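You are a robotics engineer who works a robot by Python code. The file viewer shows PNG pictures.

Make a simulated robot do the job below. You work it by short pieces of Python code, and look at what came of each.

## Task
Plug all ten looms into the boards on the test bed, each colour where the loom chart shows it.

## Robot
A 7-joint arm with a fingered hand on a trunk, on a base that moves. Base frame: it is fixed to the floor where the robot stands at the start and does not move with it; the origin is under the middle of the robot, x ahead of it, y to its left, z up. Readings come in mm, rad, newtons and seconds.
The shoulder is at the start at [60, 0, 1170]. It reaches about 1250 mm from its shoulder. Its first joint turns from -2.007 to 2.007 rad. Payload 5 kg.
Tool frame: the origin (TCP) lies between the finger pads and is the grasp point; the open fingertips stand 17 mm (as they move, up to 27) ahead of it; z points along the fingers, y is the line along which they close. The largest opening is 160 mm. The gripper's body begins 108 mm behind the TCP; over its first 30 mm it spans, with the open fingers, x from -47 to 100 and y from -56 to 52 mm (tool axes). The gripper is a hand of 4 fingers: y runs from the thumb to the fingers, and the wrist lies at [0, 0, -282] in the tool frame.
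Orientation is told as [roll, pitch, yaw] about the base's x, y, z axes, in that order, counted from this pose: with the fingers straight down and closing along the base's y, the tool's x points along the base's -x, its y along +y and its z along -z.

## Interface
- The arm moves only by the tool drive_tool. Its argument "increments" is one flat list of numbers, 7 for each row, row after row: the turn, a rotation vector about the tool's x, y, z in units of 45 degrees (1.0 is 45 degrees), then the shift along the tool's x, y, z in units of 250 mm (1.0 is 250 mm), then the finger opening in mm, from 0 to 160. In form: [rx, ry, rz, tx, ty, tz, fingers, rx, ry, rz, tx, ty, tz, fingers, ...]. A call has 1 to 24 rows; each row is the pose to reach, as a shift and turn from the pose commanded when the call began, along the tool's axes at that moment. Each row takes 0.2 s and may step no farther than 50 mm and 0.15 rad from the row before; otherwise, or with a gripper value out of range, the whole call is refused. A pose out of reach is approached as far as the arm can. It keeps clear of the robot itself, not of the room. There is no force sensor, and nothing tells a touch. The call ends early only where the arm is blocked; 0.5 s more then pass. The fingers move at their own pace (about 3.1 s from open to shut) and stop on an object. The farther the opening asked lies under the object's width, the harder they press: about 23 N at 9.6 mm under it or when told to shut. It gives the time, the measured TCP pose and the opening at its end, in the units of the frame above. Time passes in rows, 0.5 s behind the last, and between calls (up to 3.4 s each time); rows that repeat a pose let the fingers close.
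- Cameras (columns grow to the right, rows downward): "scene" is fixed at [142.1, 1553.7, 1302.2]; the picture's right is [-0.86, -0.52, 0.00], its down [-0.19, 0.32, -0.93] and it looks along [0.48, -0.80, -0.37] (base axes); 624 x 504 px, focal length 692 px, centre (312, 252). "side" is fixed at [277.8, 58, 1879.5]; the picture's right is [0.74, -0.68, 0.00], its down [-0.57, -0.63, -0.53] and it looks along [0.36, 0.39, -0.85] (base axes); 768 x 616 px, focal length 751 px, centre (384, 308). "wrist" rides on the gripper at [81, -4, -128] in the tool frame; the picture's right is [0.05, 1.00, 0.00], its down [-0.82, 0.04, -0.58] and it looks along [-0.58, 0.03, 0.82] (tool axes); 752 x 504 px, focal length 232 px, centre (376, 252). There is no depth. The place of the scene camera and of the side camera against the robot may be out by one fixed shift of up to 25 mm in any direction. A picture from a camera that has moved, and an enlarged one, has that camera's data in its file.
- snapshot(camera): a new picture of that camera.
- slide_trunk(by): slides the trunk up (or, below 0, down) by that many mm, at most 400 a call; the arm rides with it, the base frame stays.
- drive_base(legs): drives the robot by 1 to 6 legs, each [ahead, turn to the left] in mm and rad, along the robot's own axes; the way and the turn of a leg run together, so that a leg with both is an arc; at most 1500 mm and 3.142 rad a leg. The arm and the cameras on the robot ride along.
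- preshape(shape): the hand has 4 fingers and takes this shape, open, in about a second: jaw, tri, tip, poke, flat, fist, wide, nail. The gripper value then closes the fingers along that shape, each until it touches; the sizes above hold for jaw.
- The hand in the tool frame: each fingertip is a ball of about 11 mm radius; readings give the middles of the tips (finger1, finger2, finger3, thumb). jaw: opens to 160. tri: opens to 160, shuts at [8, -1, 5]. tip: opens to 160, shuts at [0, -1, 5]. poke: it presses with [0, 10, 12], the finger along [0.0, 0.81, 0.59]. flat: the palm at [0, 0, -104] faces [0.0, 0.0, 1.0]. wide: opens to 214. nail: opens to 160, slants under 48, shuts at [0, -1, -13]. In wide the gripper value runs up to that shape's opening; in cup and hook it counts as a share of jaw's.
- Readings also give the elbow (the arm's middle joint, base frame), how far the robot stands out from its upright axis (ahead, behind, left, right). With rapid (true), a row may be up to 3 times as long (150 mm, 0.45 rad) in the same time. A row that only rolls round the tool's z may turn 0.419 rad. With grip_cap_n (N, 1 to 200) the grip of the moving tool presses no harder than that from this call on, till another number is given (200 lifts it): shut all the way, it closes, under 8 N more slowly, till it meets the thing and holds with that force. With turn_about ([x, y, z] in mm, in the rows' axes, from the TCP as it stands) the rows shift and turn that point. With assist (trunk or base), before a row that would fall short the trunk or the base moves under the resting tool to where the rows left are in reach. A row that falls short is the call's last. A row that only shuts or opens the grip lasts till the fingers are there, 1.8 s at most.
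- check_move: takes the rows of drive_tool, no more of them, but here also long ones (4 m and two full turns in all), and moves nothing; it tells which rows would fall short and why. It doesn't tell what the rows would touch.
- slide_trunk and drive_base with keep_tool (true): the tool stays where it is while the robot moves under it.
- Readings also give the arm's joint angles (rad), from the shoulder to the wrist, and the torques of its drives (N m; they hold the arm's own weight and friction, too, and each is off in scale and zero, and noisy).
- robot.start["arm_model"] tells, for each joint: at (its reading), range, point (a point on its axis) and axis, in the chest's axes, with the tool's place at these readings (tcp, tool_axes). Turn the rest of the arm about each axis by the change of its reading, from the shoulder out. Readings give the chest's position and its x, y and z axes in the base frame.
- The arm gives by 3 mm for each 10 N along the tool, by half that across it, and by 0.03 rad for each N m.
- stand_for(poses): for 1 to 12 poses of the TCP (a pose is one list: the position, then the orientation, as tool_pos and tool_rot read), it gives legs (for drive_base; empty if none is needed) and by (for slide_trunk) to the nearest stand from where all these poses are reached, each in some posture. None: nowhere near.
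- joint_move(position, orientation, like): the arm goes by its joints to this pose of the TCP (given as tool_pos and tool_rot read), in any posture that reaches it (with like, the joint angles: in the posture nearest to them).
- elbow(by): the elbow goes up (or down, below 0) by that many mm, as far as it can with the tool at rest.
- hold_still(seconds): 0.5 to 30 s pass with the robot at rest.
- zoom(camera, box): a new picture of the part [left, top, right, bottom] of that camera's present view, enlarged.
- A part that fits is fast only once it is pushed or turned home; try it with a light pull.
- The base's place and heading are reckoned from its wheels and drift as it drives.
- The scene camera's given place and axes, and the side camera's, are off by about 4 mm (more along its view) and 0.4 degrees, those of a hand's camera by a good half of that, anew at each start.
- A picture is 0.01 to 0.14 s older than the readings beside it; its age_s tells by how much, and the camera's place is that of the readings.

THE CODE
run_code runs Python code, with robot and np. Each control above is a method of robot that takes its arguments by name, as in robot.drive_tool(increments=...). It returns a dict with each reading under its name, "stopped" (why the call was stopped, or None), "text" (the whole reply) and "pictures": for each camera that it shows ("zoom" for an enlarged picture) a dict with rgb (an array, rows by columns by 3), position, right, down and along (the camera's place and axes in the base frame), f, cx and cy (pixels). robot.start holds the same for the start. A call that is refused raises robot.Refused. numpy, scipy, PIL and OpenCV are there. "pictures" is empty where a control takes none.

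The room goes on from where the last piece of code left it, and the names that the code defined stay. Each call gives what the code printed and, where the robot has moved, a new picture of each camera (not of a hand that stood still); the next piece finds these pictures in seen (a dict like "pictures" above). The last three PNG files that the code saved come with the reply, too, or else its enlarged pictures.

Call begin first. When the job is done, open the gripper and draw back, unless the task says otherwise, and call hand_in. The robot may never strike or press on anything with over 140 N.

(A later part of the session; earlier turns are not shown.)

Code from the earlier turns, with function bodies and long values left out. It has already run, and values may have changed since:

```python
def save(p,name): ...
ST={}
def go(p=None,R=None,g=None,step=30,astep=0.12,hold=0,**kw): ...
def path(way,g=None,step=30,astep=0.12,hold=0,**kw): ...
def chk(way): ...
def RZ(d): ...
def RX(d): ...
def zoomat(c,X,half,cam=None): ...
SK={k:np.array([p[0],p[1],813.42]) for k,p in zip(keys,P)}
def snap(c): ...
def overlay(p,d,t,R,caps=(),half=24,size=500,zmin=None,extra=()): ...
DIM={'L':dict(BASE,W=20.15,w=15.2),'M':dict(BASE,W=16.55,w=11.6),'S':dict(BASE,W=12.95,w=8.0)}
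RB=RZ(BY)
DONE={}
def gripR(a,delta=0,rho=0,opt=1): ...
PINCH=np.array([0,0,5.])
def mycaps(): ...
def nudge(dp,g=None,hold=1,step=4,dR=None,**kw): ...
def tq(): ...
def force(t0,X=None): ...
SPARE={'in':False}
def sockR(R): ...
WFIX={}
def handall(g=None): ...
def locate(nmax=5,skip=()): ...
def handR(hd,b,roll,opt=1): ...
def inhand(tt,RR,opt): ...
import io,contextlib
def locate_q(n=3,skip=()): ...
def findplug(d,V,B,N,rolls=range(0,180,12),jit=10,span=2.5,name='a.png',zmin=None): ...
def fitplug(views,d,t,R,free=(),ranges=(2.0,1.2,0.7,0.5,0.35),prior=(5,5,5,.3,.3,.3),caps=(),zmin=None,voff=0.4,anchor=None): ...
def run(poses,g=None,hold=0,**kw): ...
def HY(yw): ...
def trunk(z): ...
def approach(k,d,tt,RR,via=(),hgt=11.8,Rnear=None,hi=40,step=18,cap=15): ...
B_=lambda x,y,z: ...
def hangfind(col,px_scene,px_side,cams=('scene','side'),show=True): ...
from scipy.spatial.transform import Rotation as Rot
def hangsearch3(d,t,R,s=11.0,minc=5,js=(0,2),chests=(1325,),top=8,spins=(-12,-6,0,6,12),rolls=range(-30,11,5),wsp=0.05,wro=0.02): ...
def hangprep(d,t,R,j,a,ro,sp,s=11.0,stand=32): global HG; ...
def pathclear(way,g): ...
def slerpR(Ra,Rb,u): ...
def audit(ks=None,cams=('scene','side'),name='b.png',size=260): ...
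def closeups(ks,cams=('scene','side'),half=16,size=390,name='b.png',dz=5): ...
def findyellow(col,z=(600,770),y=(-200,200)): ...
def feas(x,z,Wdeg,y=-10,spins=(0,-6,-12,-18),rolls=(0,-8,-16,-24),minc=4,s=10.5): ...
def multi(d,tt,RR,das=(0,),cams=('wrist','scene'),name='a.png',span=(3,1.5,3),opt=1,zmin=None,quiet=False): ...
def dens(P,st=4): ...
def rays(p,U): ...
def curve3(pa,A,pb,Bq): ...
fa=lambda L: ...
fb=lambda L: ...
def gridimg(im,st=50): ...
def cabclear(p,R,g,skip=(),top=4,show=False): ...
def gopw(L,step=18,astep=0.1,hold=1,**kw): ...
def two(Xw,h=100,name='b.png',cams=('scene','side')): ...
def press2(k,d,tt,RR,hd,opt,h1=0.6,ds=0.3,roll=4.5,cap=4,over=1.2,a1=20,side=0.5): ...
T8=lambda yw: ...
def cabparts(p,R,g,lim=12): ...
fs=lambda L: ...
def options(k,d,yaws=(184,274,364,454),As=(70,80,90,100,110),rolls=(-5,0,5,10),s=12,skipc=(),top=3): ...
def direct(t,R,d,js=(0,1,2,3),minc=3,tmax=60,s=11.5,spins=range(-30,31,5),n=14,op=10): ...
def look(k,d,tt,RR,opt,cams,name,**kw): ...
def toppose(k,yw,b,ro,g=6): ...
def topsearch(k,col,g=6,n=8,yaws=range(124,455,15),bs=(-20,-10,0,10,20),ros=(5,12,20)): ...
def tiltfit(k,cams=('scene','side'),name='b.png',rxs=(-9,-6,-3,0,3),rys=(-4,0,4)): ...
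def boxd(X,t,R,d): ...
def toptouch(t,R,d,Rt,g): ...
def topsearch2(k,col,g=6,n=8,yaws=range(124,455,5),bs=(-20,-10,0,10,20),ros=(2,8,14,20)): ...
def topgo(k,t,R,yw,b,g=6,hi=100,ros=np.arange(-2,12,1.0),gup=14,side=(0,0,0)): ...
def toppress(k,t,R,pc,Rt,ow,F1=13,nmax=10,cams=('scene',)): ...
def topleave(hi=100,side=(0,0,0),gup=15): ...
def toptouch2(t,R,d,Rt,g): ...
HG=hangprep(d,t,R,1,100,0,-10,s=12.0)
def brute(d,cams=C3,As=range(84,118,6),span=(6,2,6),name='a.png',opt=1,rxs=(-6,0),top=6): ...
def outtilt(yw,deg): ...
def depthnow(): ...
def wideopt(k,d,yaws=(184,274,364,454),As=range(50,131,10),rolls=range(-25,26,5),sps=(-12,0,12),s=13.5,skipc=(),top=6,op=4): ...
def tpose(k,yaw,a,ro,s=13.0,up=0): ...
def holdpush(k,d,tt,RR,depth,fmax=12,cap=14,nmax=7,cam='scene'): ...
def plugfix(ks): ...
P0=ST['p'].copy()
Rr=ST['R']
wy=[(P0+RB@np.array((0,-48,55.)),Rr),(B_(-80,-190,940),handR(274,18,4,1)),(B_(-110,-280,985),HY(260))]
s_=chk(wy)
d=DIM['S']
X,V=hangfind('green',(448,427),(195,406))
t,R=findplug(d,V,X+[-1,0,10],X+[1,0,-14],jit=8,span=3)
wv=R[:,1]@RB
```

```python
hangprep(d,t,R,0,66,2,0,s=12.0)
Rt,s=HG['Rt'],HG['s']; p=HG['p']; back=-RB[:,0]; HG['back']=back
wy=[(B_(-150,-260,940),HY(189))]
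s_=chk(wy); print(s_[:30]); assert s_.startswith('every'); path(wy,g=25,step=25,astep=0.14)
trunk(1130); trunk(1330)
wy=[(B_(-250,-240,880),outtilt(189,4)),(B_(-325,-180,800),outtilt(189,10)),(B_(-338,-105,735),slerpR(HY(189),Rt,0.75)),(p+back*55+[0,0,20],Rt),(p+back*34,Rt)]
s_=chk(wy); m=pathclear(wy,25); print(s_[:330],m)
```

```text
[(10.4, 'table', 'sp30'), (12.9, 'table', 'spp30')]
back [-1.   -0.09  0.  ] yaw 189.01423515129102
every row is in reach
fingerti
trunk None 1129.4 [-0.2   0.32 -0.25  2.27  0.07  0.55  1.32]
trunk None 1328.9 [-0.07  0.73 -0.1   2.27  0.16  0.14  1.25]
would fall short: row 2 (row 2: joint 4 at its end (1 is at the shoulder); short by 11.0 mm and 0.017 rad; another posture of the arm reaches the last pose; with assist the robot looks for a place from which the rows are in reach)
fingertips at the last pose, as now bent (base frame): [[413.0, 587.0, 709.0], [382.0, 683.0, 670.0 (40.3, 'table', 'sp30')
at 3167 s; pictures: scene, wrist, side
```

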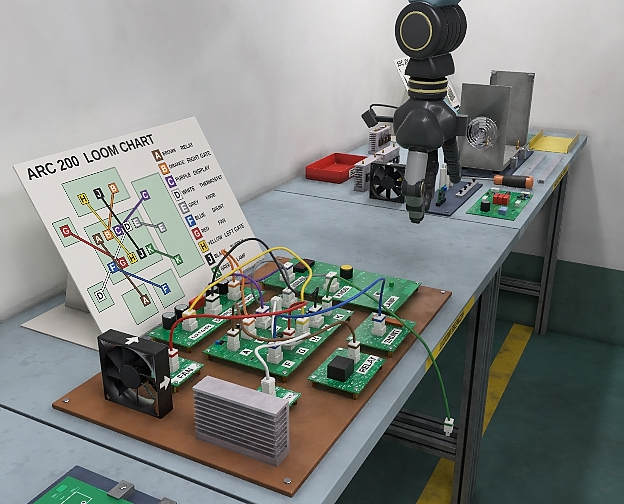

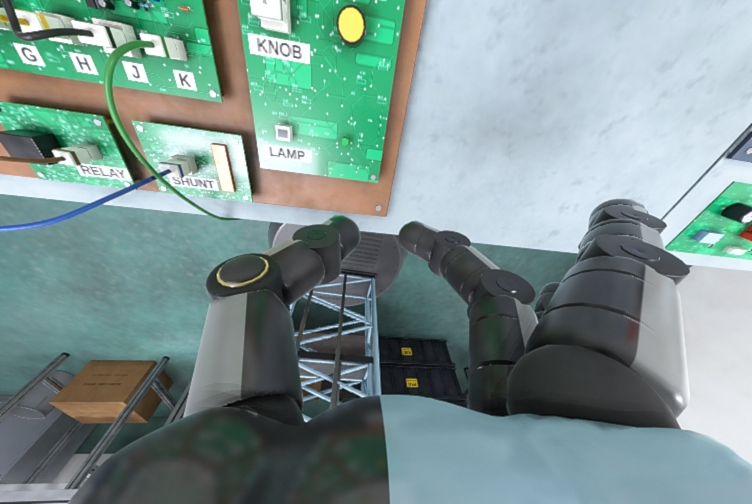

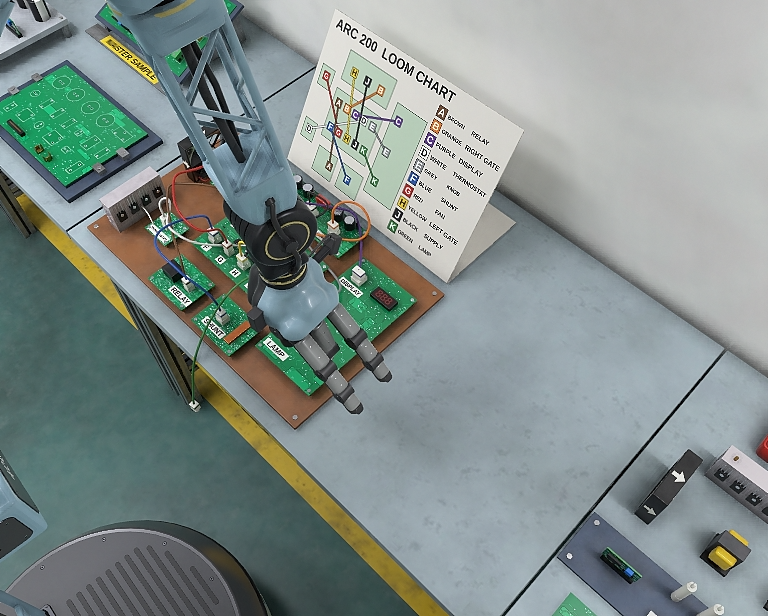

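```python
print(ST['r']['trunk travel left (down, up)'])
wy=[(B_(-250,-240,845),outtilt(189,0)),(B_(-312,-195,778),outtilt(189,2)),(B_(-330,-115,722),outtilt(189,13)),(p+back*50+[0,0,16],Rt),(p+back*34,Rt)]
s_=chk(wy); m=pathclear(wy,25); print(s_[:330],m); assert s_.startswith('every') and m[0]>5
path(wy,step=20,astep=0.1,hold=3); print(ST['q'])
V=[zoomat(c_,t,30) for c_ in ('wrist','scene','side')]; caps=handall(); out=[]
for j in (0,90):
    _,t2,R2,q=fitplug(V,d,t,R@RX(j),ranges=(1.5,1.0,.7,.4),caps=caps,voff=[0.8,0.15,0.15],prior=(2,2,2,.1,.1,.1)); out.append((t2,R2,ST['OF'].copy())); print(j,(t2-t)@RB,q,ST['OF'][0]@RB)
save(np.vstack([np.hstack([overlay(p_,d,t2+of,R2,size=380,half=20,caps=caps) for p_,of in zip(V,OF)]) for t2,R2,OF in out]),'a.png')
```

```text
[-685.0, 305.0]
every row is in reach
fingertips at the last pose, as now bent (base frame): [[413.0, 587.0, 709.0], [382.0, 683.0, 670.0], [359.0, 578.0, 685.0], [375.0, 731.0, 668.0]] (23.8, 'table', 'sp30')
[-0.3   1.55  0.23  2.33  0.38 -1.18  1.46]
0 [ 0.02  0.   -0.01] [0.76, 0.77, 0.75] [ 0.19 -0.54 -0.03]
90 [ 0.92 -0.59 -0.68] [0.54, 0.63, 0.62] [ 0.91  0.02 -0.02]
at 3172 s; pictures: scene, wrist, side, a.png
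```

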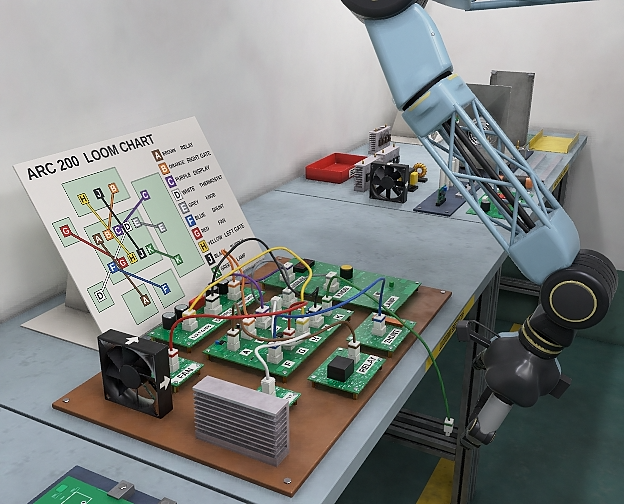

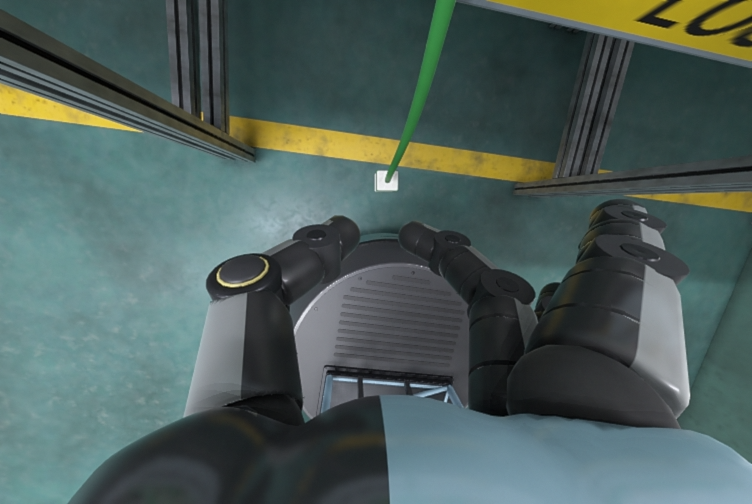

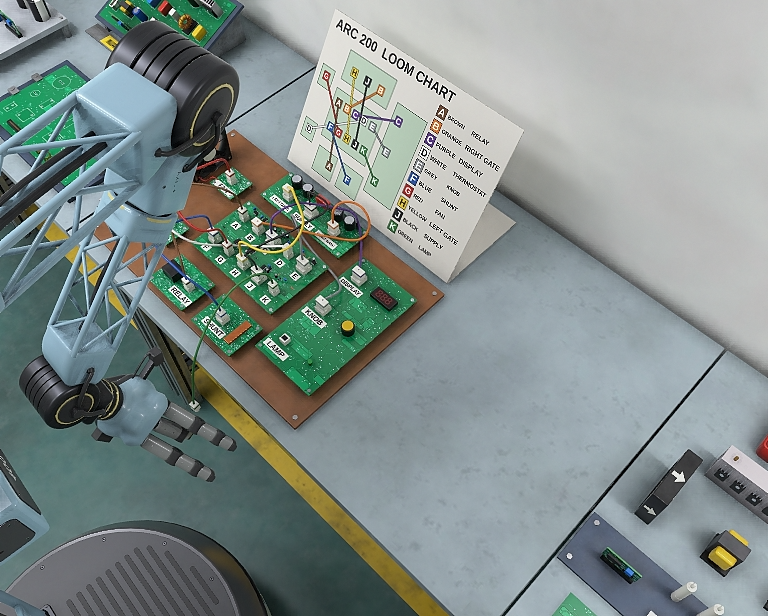

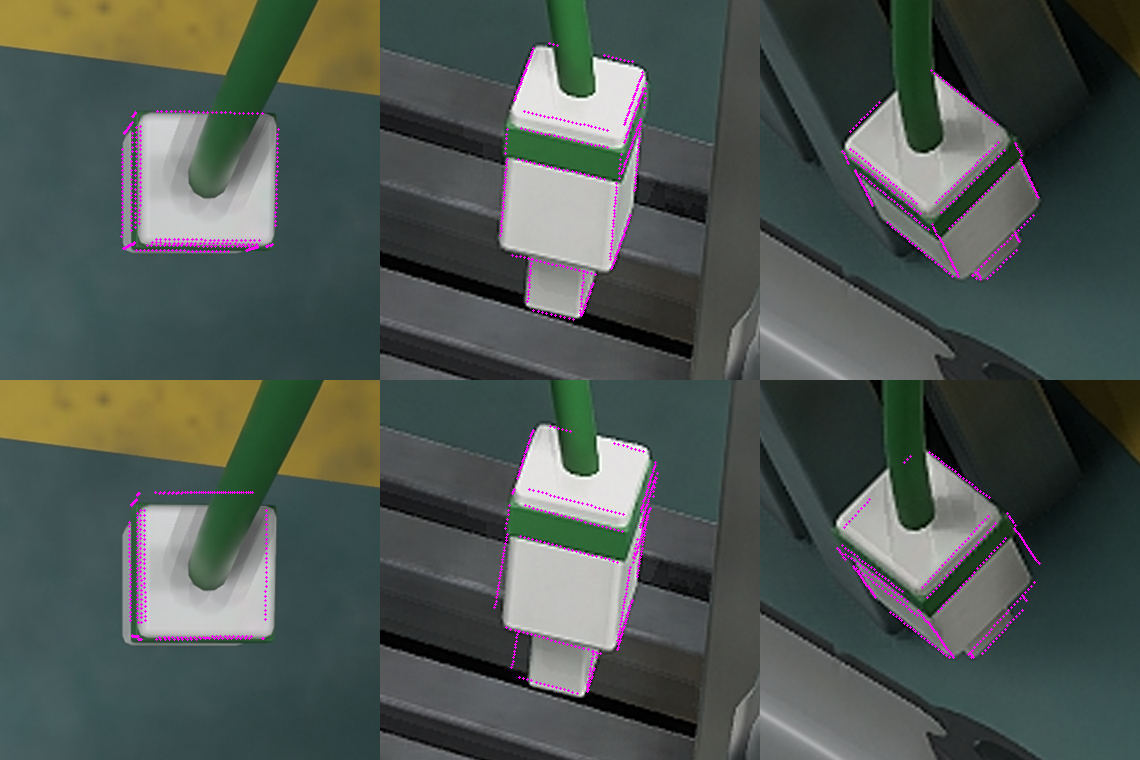

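```python
t,R,OF=out[0]
w=snap('wrist'); e=t+OF[0]-R[:,0]*s-(w['tp']+w['tR']@PINCH); print(e@RB)
go(ST['p']+e+back*9,Rt,step=7,hold=3)
w=snap('wrist'); e=t+OF[0]-R[:,0]*s-(w['tp']+w['tR']@PINCH); print(e@RB)
go(ST['p']+e*0.9,Rt,step=5,hold=3)
V=[zoomat('wrist',t,30)]; caps=handall()
_,t2,R2,q=fitplug(V,d,t,R,ranges=(1.5,1.0,.7,.4),caps=caps,prior=(0.3,2,2,.03,.03,.03)); print((t2-t)@RB,q)
w=V[0]; e=t2-R2[:,0]*s-(w['tp']+w['tR']@PINCH); print(e@RB)
save(np.hstack([overlay(V[0],d,t2,R2,size=450,half=26,caps=caps),overlay(zoomat('scene',t,30),d,t,R,size=450,half=26,caps=caps)]),'a.png')
```

```text
[36.26 -0.51 -1.51]
[ 7.6  -0.09  0.64]
[-0.54 -1.05 -0.15] [0.66]
[ 0.45 -0.3  -0.43]
at 3175 s; pictures: scene, wrist, side, a.png
```

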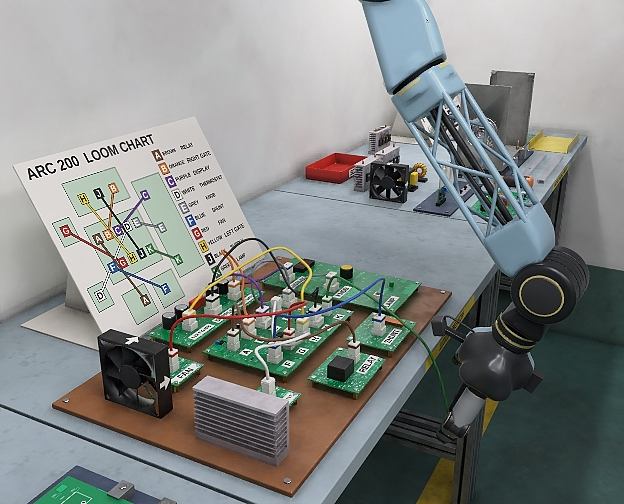

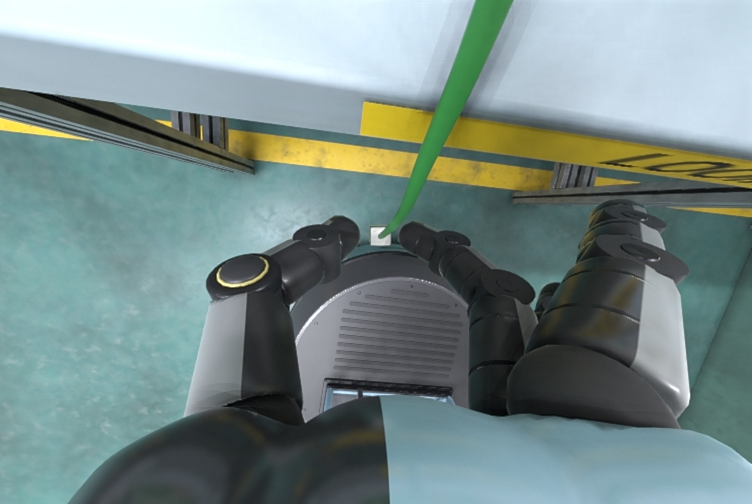

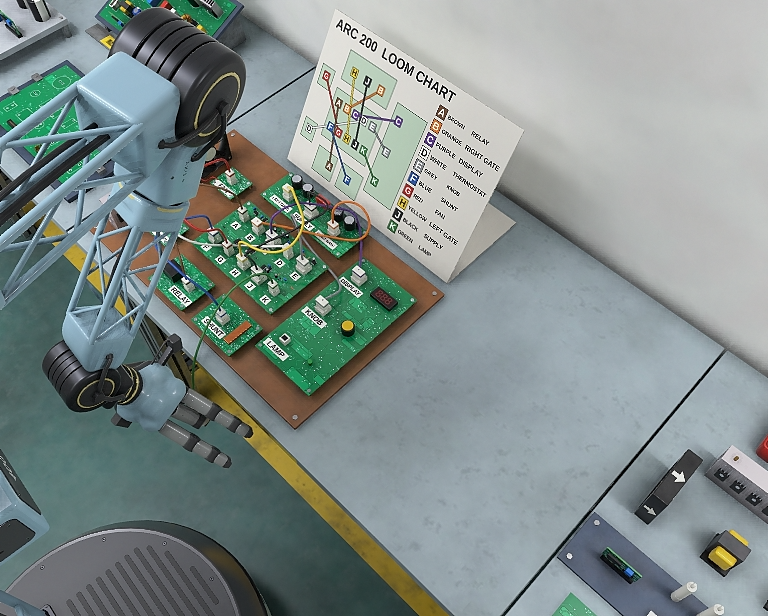

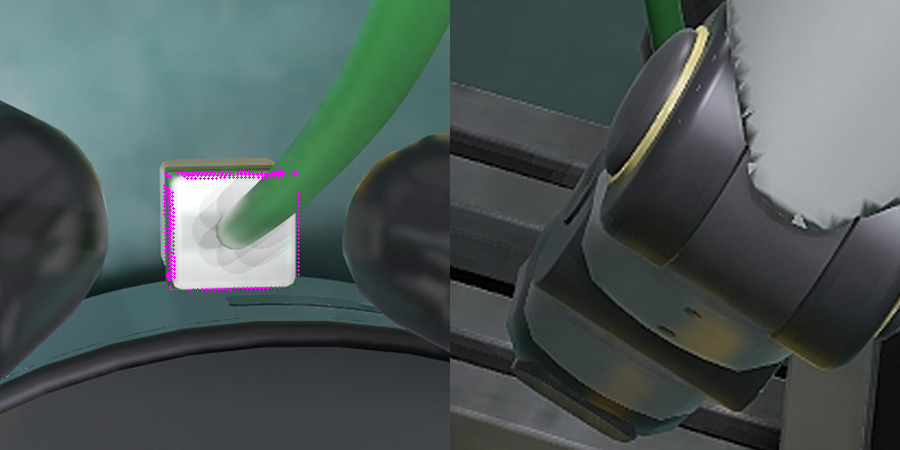

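```python
nudge([0,0,0],g=0,hold=8,grip_cap_n=12); SPARE['in']=True; print('closed',ST['r']['grip_width'])
nudge(RB@[-14,-3,30],step=8,hold=1); print(ST['r']['grip_width'])
G=gripR(66,0,0,1)@RX(-5); RR=G.T; tt=PINCH+RR@[12,0,0]
wy=[(B_(-303,-100,760),outtilt(188,12)),(B_(-290,-135,825),outtilt(187,4)),(B_(-235,-175,868),outtilt(186,6))]
s_=chk(wy); m=pathclear(wy,9); print(s_[:330],m)
```

```text
closed 10.1
10.1
every row is in reach
fingertips at the last pose, as now bent (base frame): [[500.0, 524.0, 870.0], [462.0, 601.0, 862.0], [440.0, 516.0, 865.0], [459.0, 632.0, 863.0]] (7.8, 'table', 'sp30')
at 3179 s; pictures: scene, wrist, side
```

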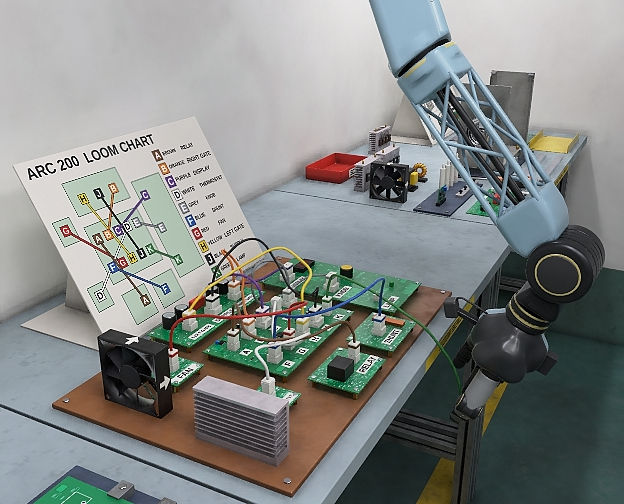

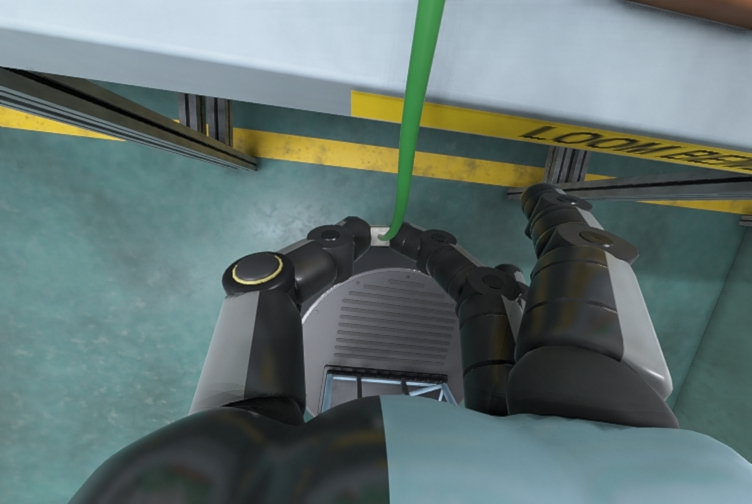

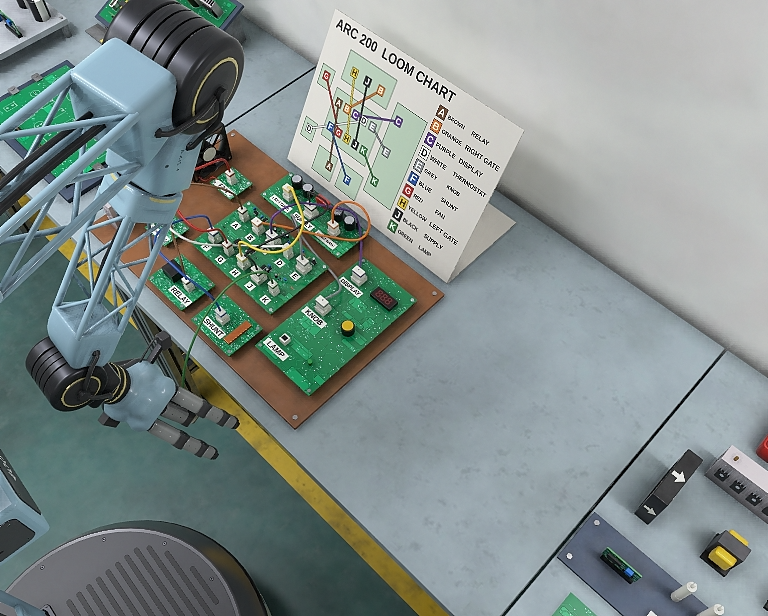

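```python
path(wy,step=14,astep=0.08,hold=2); print(ST['r']['grip_width'],ST['q'])
tt,RR=brute(d,cams=('wrist','scene'),As=range(52,77,4),span=(4,2,3),rxs=(-7,-2),name='a.png')
```

```text
10.1 [-0.07  0.89  0.11  2.46  0.4  -0.33  1.2 ]
[np.float64(0.72), np.float64(0.72), np.float64(0.7), np.float64(0.69), np.float64(0.6), np.float64(0.6)]
bed [-236.51 -174.13  853.27] n [-0.3  -0.01 -0.95] [0.6, 1.0] a=66.9 pinch [-9.29  0.88  1.28] y [-0.04  1.    0.04] OF [array([0.2, 0.2, 0.3]), array([-0.,  0., -0.])]
at 3183 s; pictures: scene, wrist, side, a.png
```

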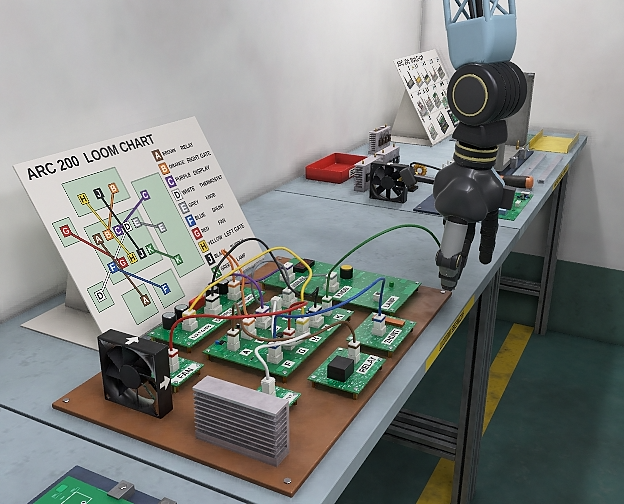

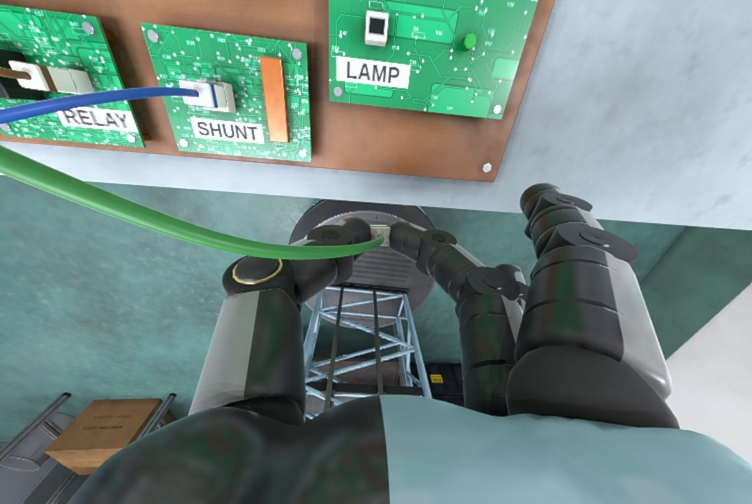

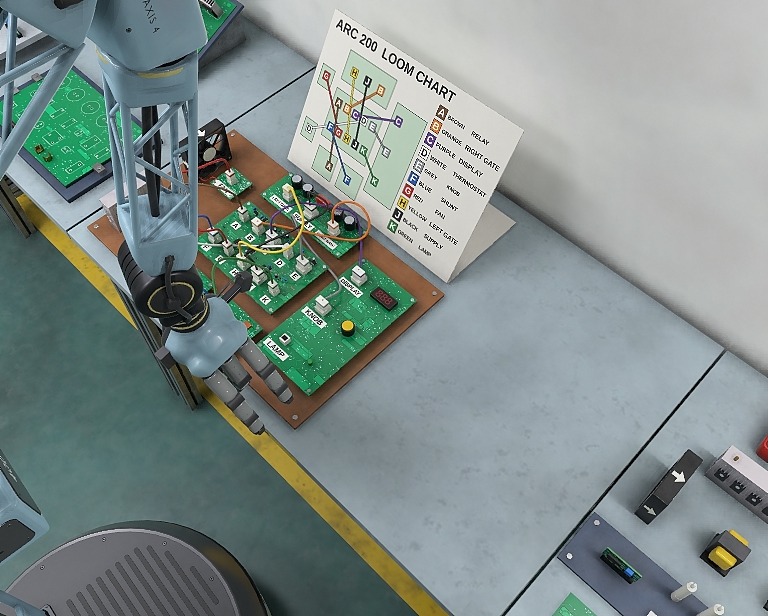

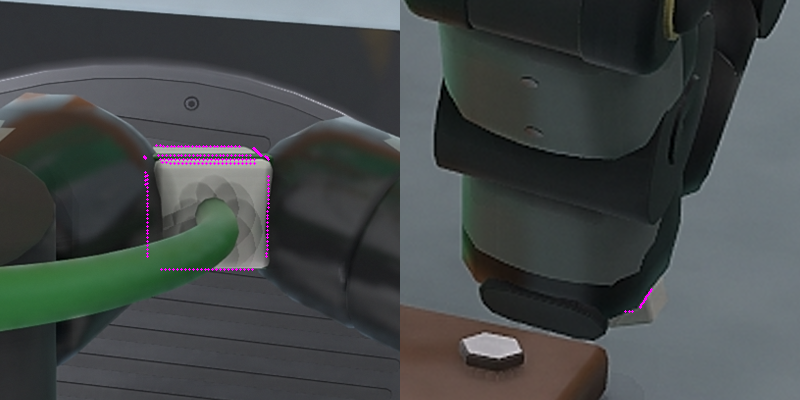

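```python
Rk=outtilt(184,21); Rs=RZ(-38)@Rk
wy=[(B_(-190,-185,868),RZ(-20)@outtilt(184,12)),(B_(-160,-190,866),Rs)]
s_=chk(wy); m=pathclear(wy,9); print(s_[:130],m,cabclear(*wy[-1],9)[0]); assert s_.startswith('every') and m[0]>5
path(wy,step=12,astep=0.1,hold=3); print(ST['r']['grip_width'],ST['q'])
FORCE=set(); locate_q()
tt,RR=brute(d,cams=('wrist','scene'),As=range(56,77,4),span=(4,2,3),rxs=(-7,-2),name='a.png')
```

```text
every row is in reach
fingertips at the last pose, as now bent (base frame): [[506.0, 510.0, 877.0], [530.0, 592.0, 862.0], [458.0 (40.1, 'sLAMP', 'tnail') (77.7, 'blue', 'tprox', (-168, -52, 873))
9.6 [-0.17  0.93  0.13  2.36  0.85 -0.55  1.58]
[np.float64(0.72), np.float64(0.72), np.float64(0.69), np.float64(0.66), np.float64(0.65), np.float64(0.61)]
bed [-158.38 -191.54  850.52] n [ 0.01  0.02 -1.  ] [0.54, 0.76] a=68.4 pinch [-12.17  -0.89   0.76] y [-0.07  1.    0.04] OF [array([-0.6, -0.2, -0.1]), array([0., 0., 0.])]
at 3186 s; pictures: scene, wrist, side, a.png
```

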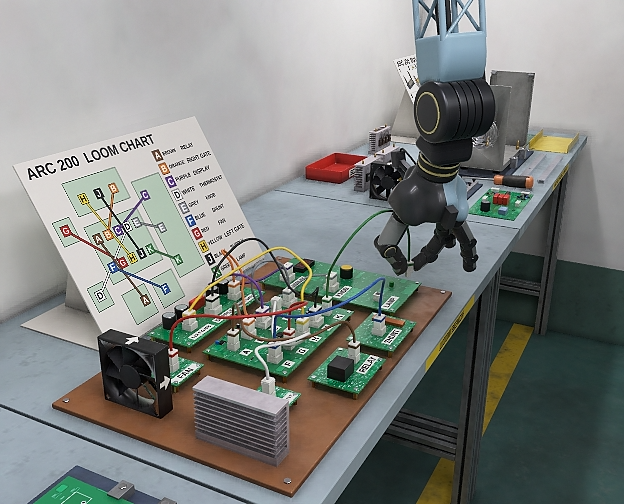

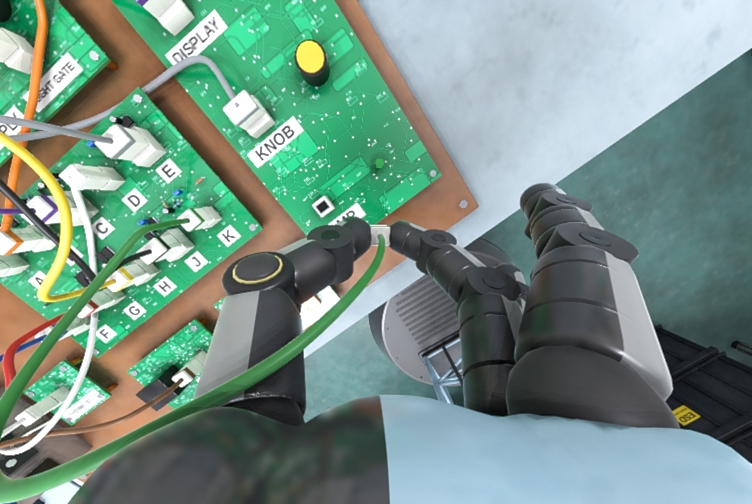

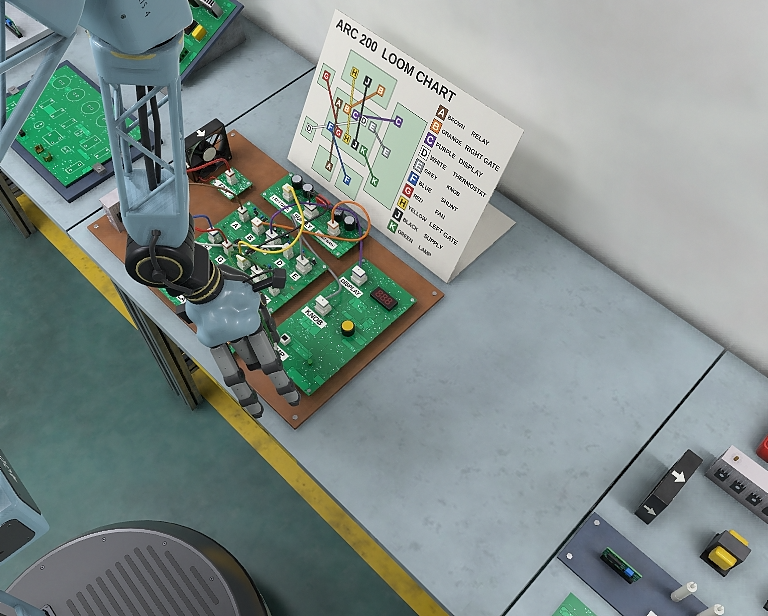

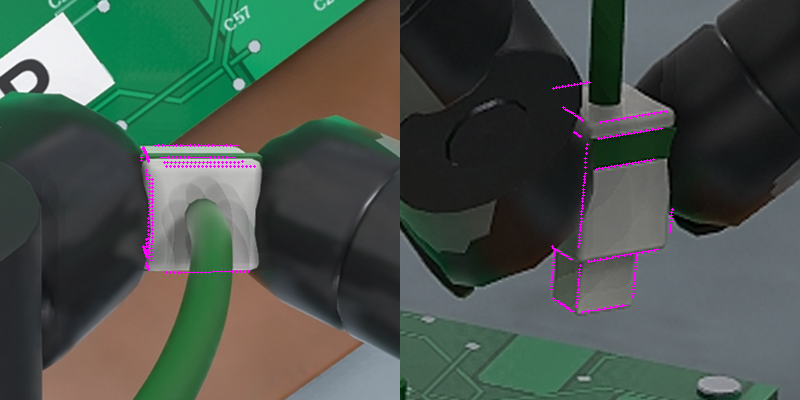

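```python
print(locate(3))
V=[zoomat(c_,ST['p']+ST['R']@tt,26) for c_ in ('wrist','scene')]; w=V[0]; caps=mycaps(); res=[]
for dy in (-1.5,-0.75,0,0.75):
    for rz in (-3,0,3):
        t_=w['tp']+w['tR']@(tt+[0,dy,0]); R_=w['tR']@RR@RZ(rz)
        _,t2,R2,q=fitplug(V,d,t_,R_,ranges=(0.9,0.6,0.35),caps=caps,voff=[0.15,0.1],prior=(2,2,2,.15,.15,.15))
        tt_=w['tR'].T@(t2+ST['OF'][0]-w['tp']); RR_=w['tR'].T@R2; res.append((sum(q),q,tt_,RR_,t2,R2,ST['OF'].copy())); print(dy,rz,q,inhand(tt_,RR_,1),RR_[1,:].round(2),(tt_+RR_[:,0]*8.05).round(1))
res.sort(key=lambda r:-r[0]); _,q,tt,RR,t2,R2,OF=res[0]
save(np.hstack([overlay(p_,d,t2+of,R2,size=500,half=20,caps=caps) for p_,of in zip(V,OF)]),'a.png')
```

```text
locate ['LAMP'] [-1.66 -0.   -0.02] res 0.00
True
-1.5 -3 [0.46, 0.75] (np.float64(68.16642647351067), array([-11.97,  -0.32,   0.8 ])) [-0.08  1.    0.04] [-6.7 -1.3 23.9]
-1.5 0 [0.51, 0.78] (np.float64(68.28658992462687), array([-11.95,  -0.13,   0.8 ])) [-0.07  1.    0.03] [-6.6 -1.2 23.8]
-1.5 3 [0.54, 0.76] (np.float64(68.29393716548671), array([-11.95,  -0.08,   0.8 ])) [-0.06  1.    0.03] [-6.6 -1.2 23.8]
-0.75 -3 [0.59, 0.75] (np.float64(68.2016534216832), array([-11.98,  -0.69,   0.78])) [-0.09  0.99  0.04] [-6.7 -1.2 23.9]
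-0.75 0 [0.46, 0.76] (np.float64(68.14167114789431), array([-11.97,  -0.3 ,   0.81])) [-0.08  1.    0.04] [-6.7 -1.3 23.8]
-0.75 3 [0.53, 0.76] (np.float64(68.23108171566498), array([-11.95,  -0.15,   0.8 ])) [-0.07  1.    0.03] [-6.7 -1.3 23.8]
0 -3 [0.59, 0.7] (np.float64(68.22014417093347), array([-11.97,  -0.75,   0.77])) [-0.09  0.99  0.05] [-6.7 -1.2 23.9]
0 0 [0.56, 0.66] (np.float64(68.28300884031785), array([-11.96,  -0.74,   0.75])) [-0.09  0.99  0.05] [-6.7 -1.2 23.9]
0 3 [0.54, 0.74] (np.float64(68.12420985146433), array([-11.99,  -0.68,   0.8 ])) [-0.09  1.    0.04] [-6.7 -1.2 23.9]
0.75 -3 [0.63, 0.59] (np.float64(68.3202222292816), array([-11.95,  -1.01,   0.79])) [-0.05  1.    0.04] [-6.6 -0.1 23.9]
0.75 0 [0.59, 0.59] (np.float64(68.2905708067257), array([-11.95,  -0.94,   0.79])) [-0.06  1.    0.04] [-6.6 -0.4 23.9]
0.75 3 [0.58, 0.61] (np.float64(68.31594802135221), array([-11.96,  -0.9 ,   0.78])) [-0.07  1.    0.04] [-6.6 -0.5 23.9]
at 3186 s; pictures: a.png
```

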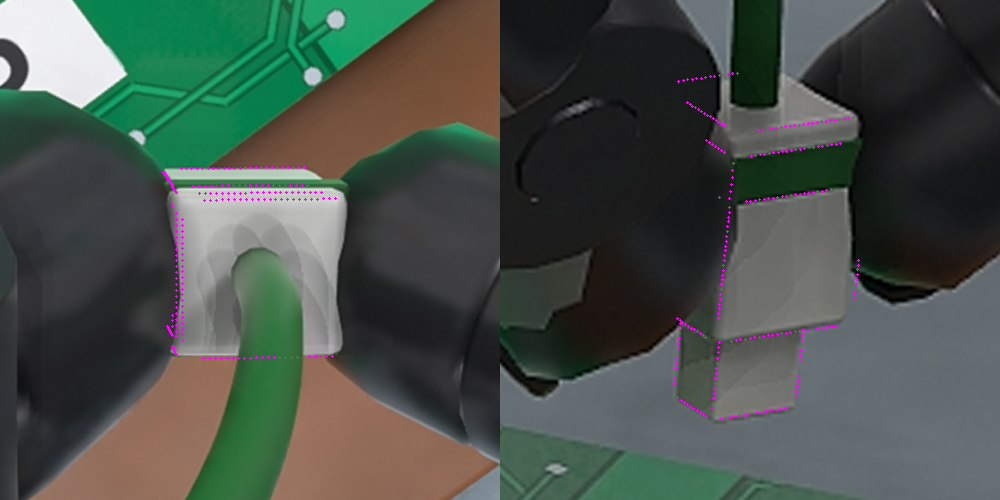

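```python
k='LAMP'
approach(k,d,tt,RR,Rnear=Rk,hgt=12.2,hi=24,cap=14); print(ST['q'],ST['r']['grip_width'])
def noseerr(ks=('KNOB','K','SHUNT','J')):
    WFIX.clear()
    with contextlib.redirect_stdout(io.StringIO()) as f: o=plugfix(list(ks))
    o=np.array(o); off=np.median(o,0); w=snap('wrist'); t_=w['tp']+w['tR']@tt-RB@off; R_=w['tR']@RR; ST['plug']=(t_,R_)
    e=(t_+R_[:,0]*d['l']-SK[k])@RB; rv=np.degrees(Rot.from_matrix(R_@sockR(R_).T).as_rotvec()@RB); print('nose',e,'turn',rv.round(1),'off',o[:,:2].round(1).tolist()); return e
e=noseerr()
save(np.hstack([overlay(zoomat('scene',SK[k]+[0,0,4],10),d,*ST['plug'],size=480,half=18,caps=mycaps()),overlay(zoomat('wrist',SK[k]+[0,0,14],20),d,*ST['plug'],size=480,half=18,caps=mycaps())]),'a.png')
```

```text
seat clear [(5.5, 'dispb', 'tnail'), (20.2, 'bed', 'tnail'), (21.9, 'bed', 'spn-30'), (25.4, 'shb', 'ttip')]
[-0.13  0.99  0.11  2.33  0.42 -0.58  1.3 ] 9.6
nose [-2.13 -1.25  4.73] turn [0.1 0.2 0.2] off [[0.9, 0.2], [0.9, 0.6], [0.3, 1.0], [0.9, 1.0]]
at 3188 s; pictures: scene, wrist, side, b.png, a.png
```

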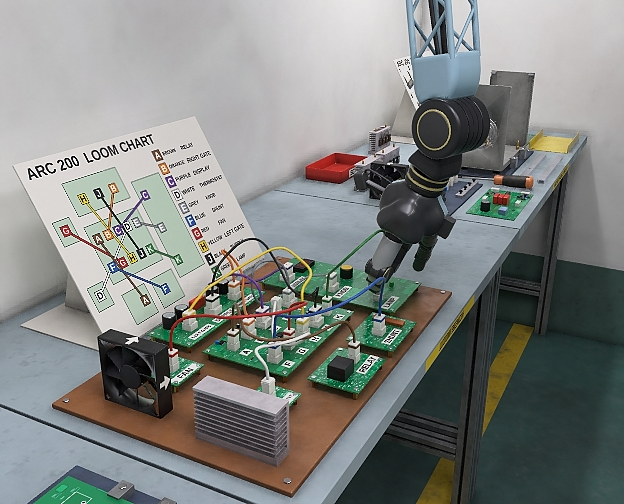

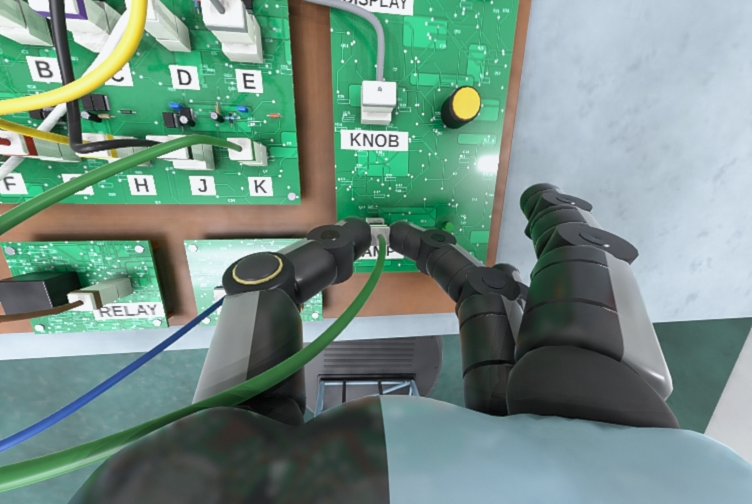

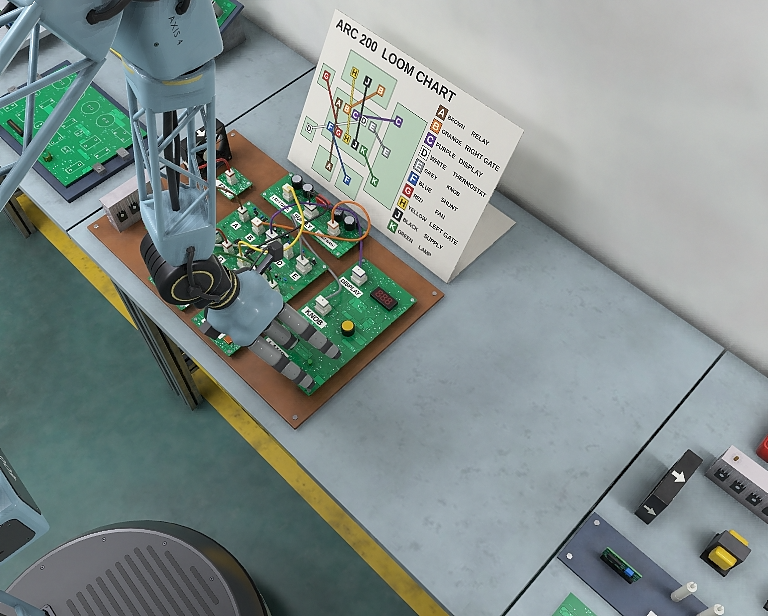

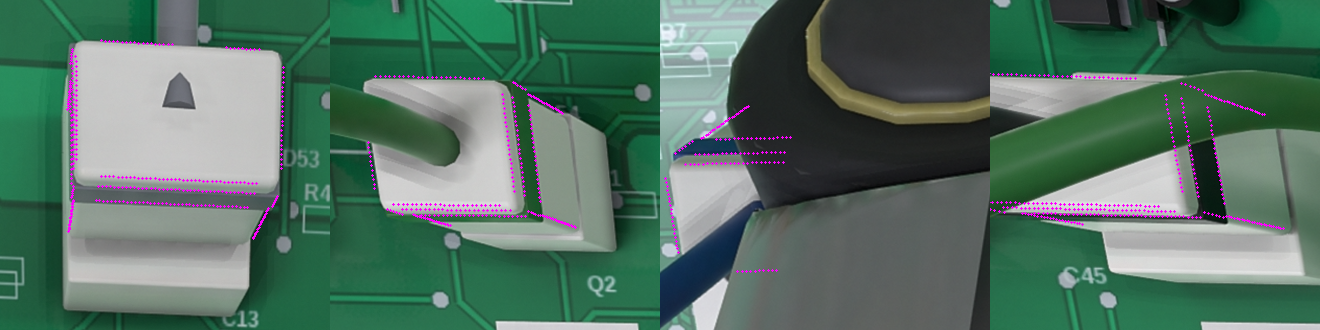

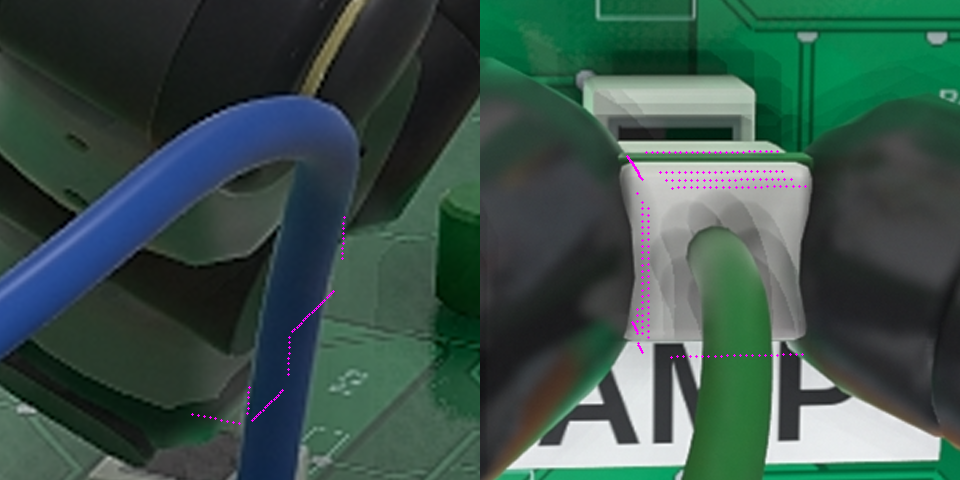

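```python
for i in range(5):
    if np.abs(e[:2]).max()<0.35 and abs(e[2]-2.0)<1.0: break
    nudge(RB@(-(e-[0,0,2.0])*(0.8 if i==0 else 0.5)),step=2,hold=2)
    e=noseerr(('KNOB','K'))
w=snap('wrist'); t_,R_=w['tp']+w['tR']@tt,w['tR']@RR
save(np.hstack([overlay(zoomat('scene',SK[k]+[0,0,4],10),d,*ST['plug'],size=480,half=18,caps=mycaps()),overlay(zoomat('wrist',SK[k]+[0,0,14],20),d,t_,R_,size=480,half=18,caps=mycaps())]),'a.png')
```

```text
nose [-0.55  0.42  1.73] turn [0.1 0.2 0.2] off [[0.7, -0.3], [0.8, -0.2]]
nose [-0.45  0.42  1.81] turn [0.1 0.2 0.2] off [[0.7, -0.3], [0.8, -0.3]]
nose [ 0.23 -0.33  1.17] turn [0.  0.1 0.2] off [[0.8, -0.4], [1.0, -0.5]]
at 3191 s; pictures: scene, wrist, side, b.png, a.png
```

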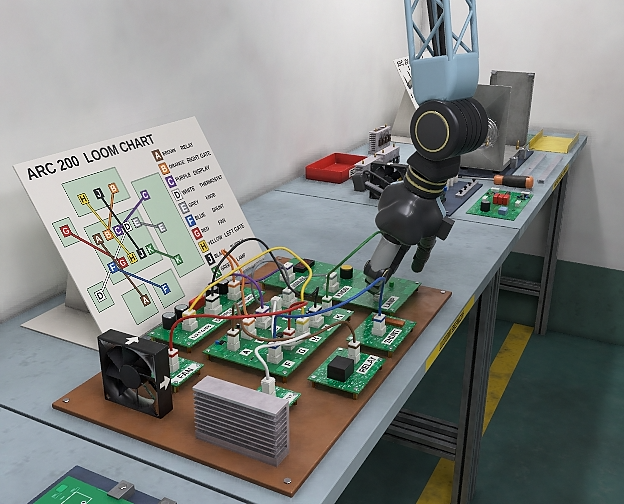

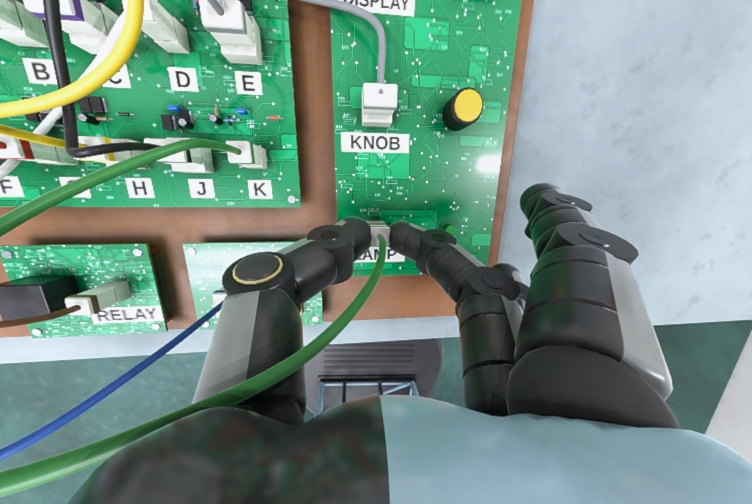

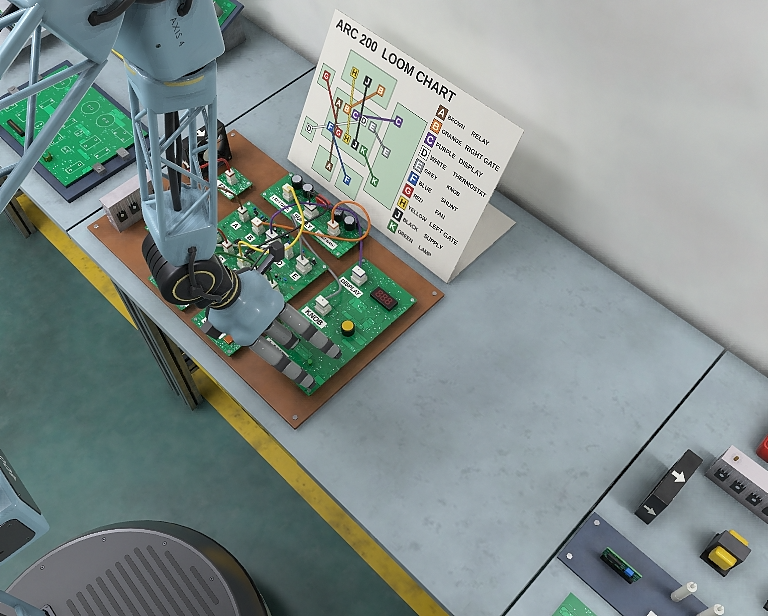

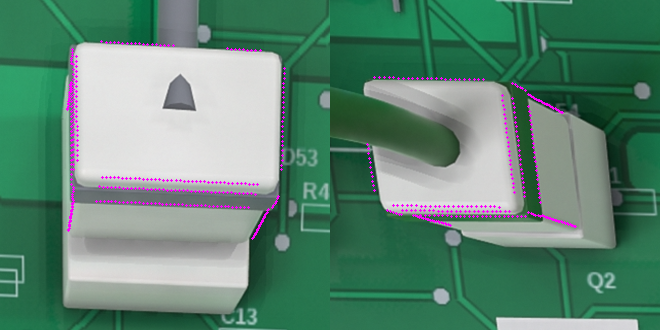

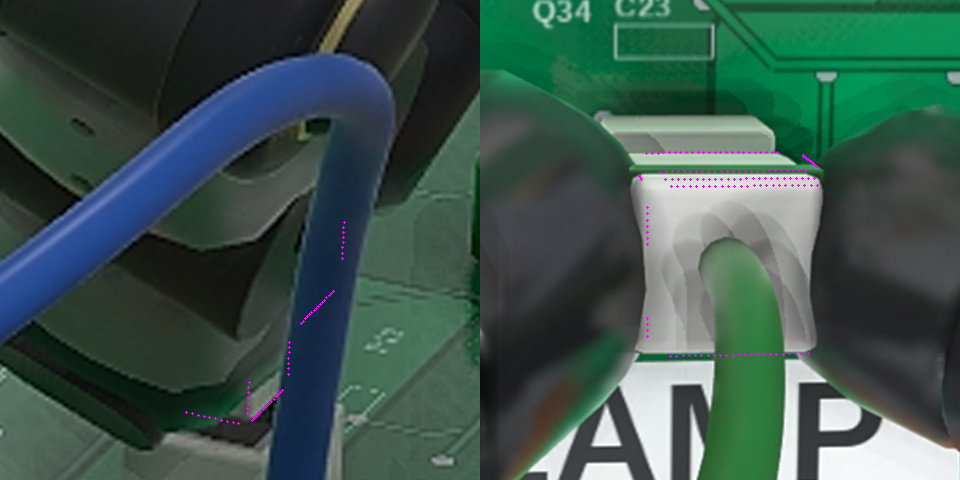

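```python
t0=tq(); ST['t0']=t0; P0=ST['p']+RB@[-e[0]*0.5,-e[1]*0.5,0]; Rr=ST['R']; h=e[2]; ims=[]
run([(P0+RB@[x_,y_,-h-z_],Rr) for x_,y_,z_ in ((0,0,-0.6),(0,0.7,0.3),(0,-0.7,0.9),(0.5,0,1.5),(-0.5,0,2.1),(0,0,3.2))],hold=1,grip_cap_n=16)
for i in range(7):
    e=noseerr(('KNOB','K')); F=force(t0)@RB; print('   F',F.round(0),ST['r']['grip_width'])
    ims.append(overlay(zoomat('wrist',SK[k]+[0,0,14],20),d,*ST['plug'],size=320,half=18,zmin=9999))
    if F[2]>12 or (e[2]>-1.5 and F[2]>6) or e[2]<-10.5: break
    nudge(RB@[-e[0]*0.25,-e[1]*0.25,-2.3],step=2,hold=1)
save(np.hstack(ims[-6:]),'a.png')
```

```text
nose [-0.15  0.65 -1.87] turn [0.1 0.2 0.2] off [[0.7, -0.9], [0.8, -0.7]]
   F [ 1. -0. -1.] 8.7
nose [-0.5   0.23 -4.11] turn [0.2 0.1 0.2] off [[0.6, -0.1], [0.9, 0.1]]
   F [1. 1. 0.] 8.7
nose [ 0.11 -0.04 -6.29] turn [0.1 0.1 0.2] off [[-0.1, 0.1], [0.1, -0.1]]
   F [0. 2. 2.] 8.8
nose [-0.01  0.08 -8.63] turn [0.2 0.2 0.2] off [[0.6, 0.6], [0.8, 1.0]]
   F [ 0.  1. -0.] 8.6
nose [  0.35   0.45 -10.65] turn [0.  0.  0.1] off [[1.1, -0.6], [1.4, -0.8]]
   F [0. 1. 3.] 8.6
at 3199 s; pictures: scene, wrist, side, b.png, a.png
```

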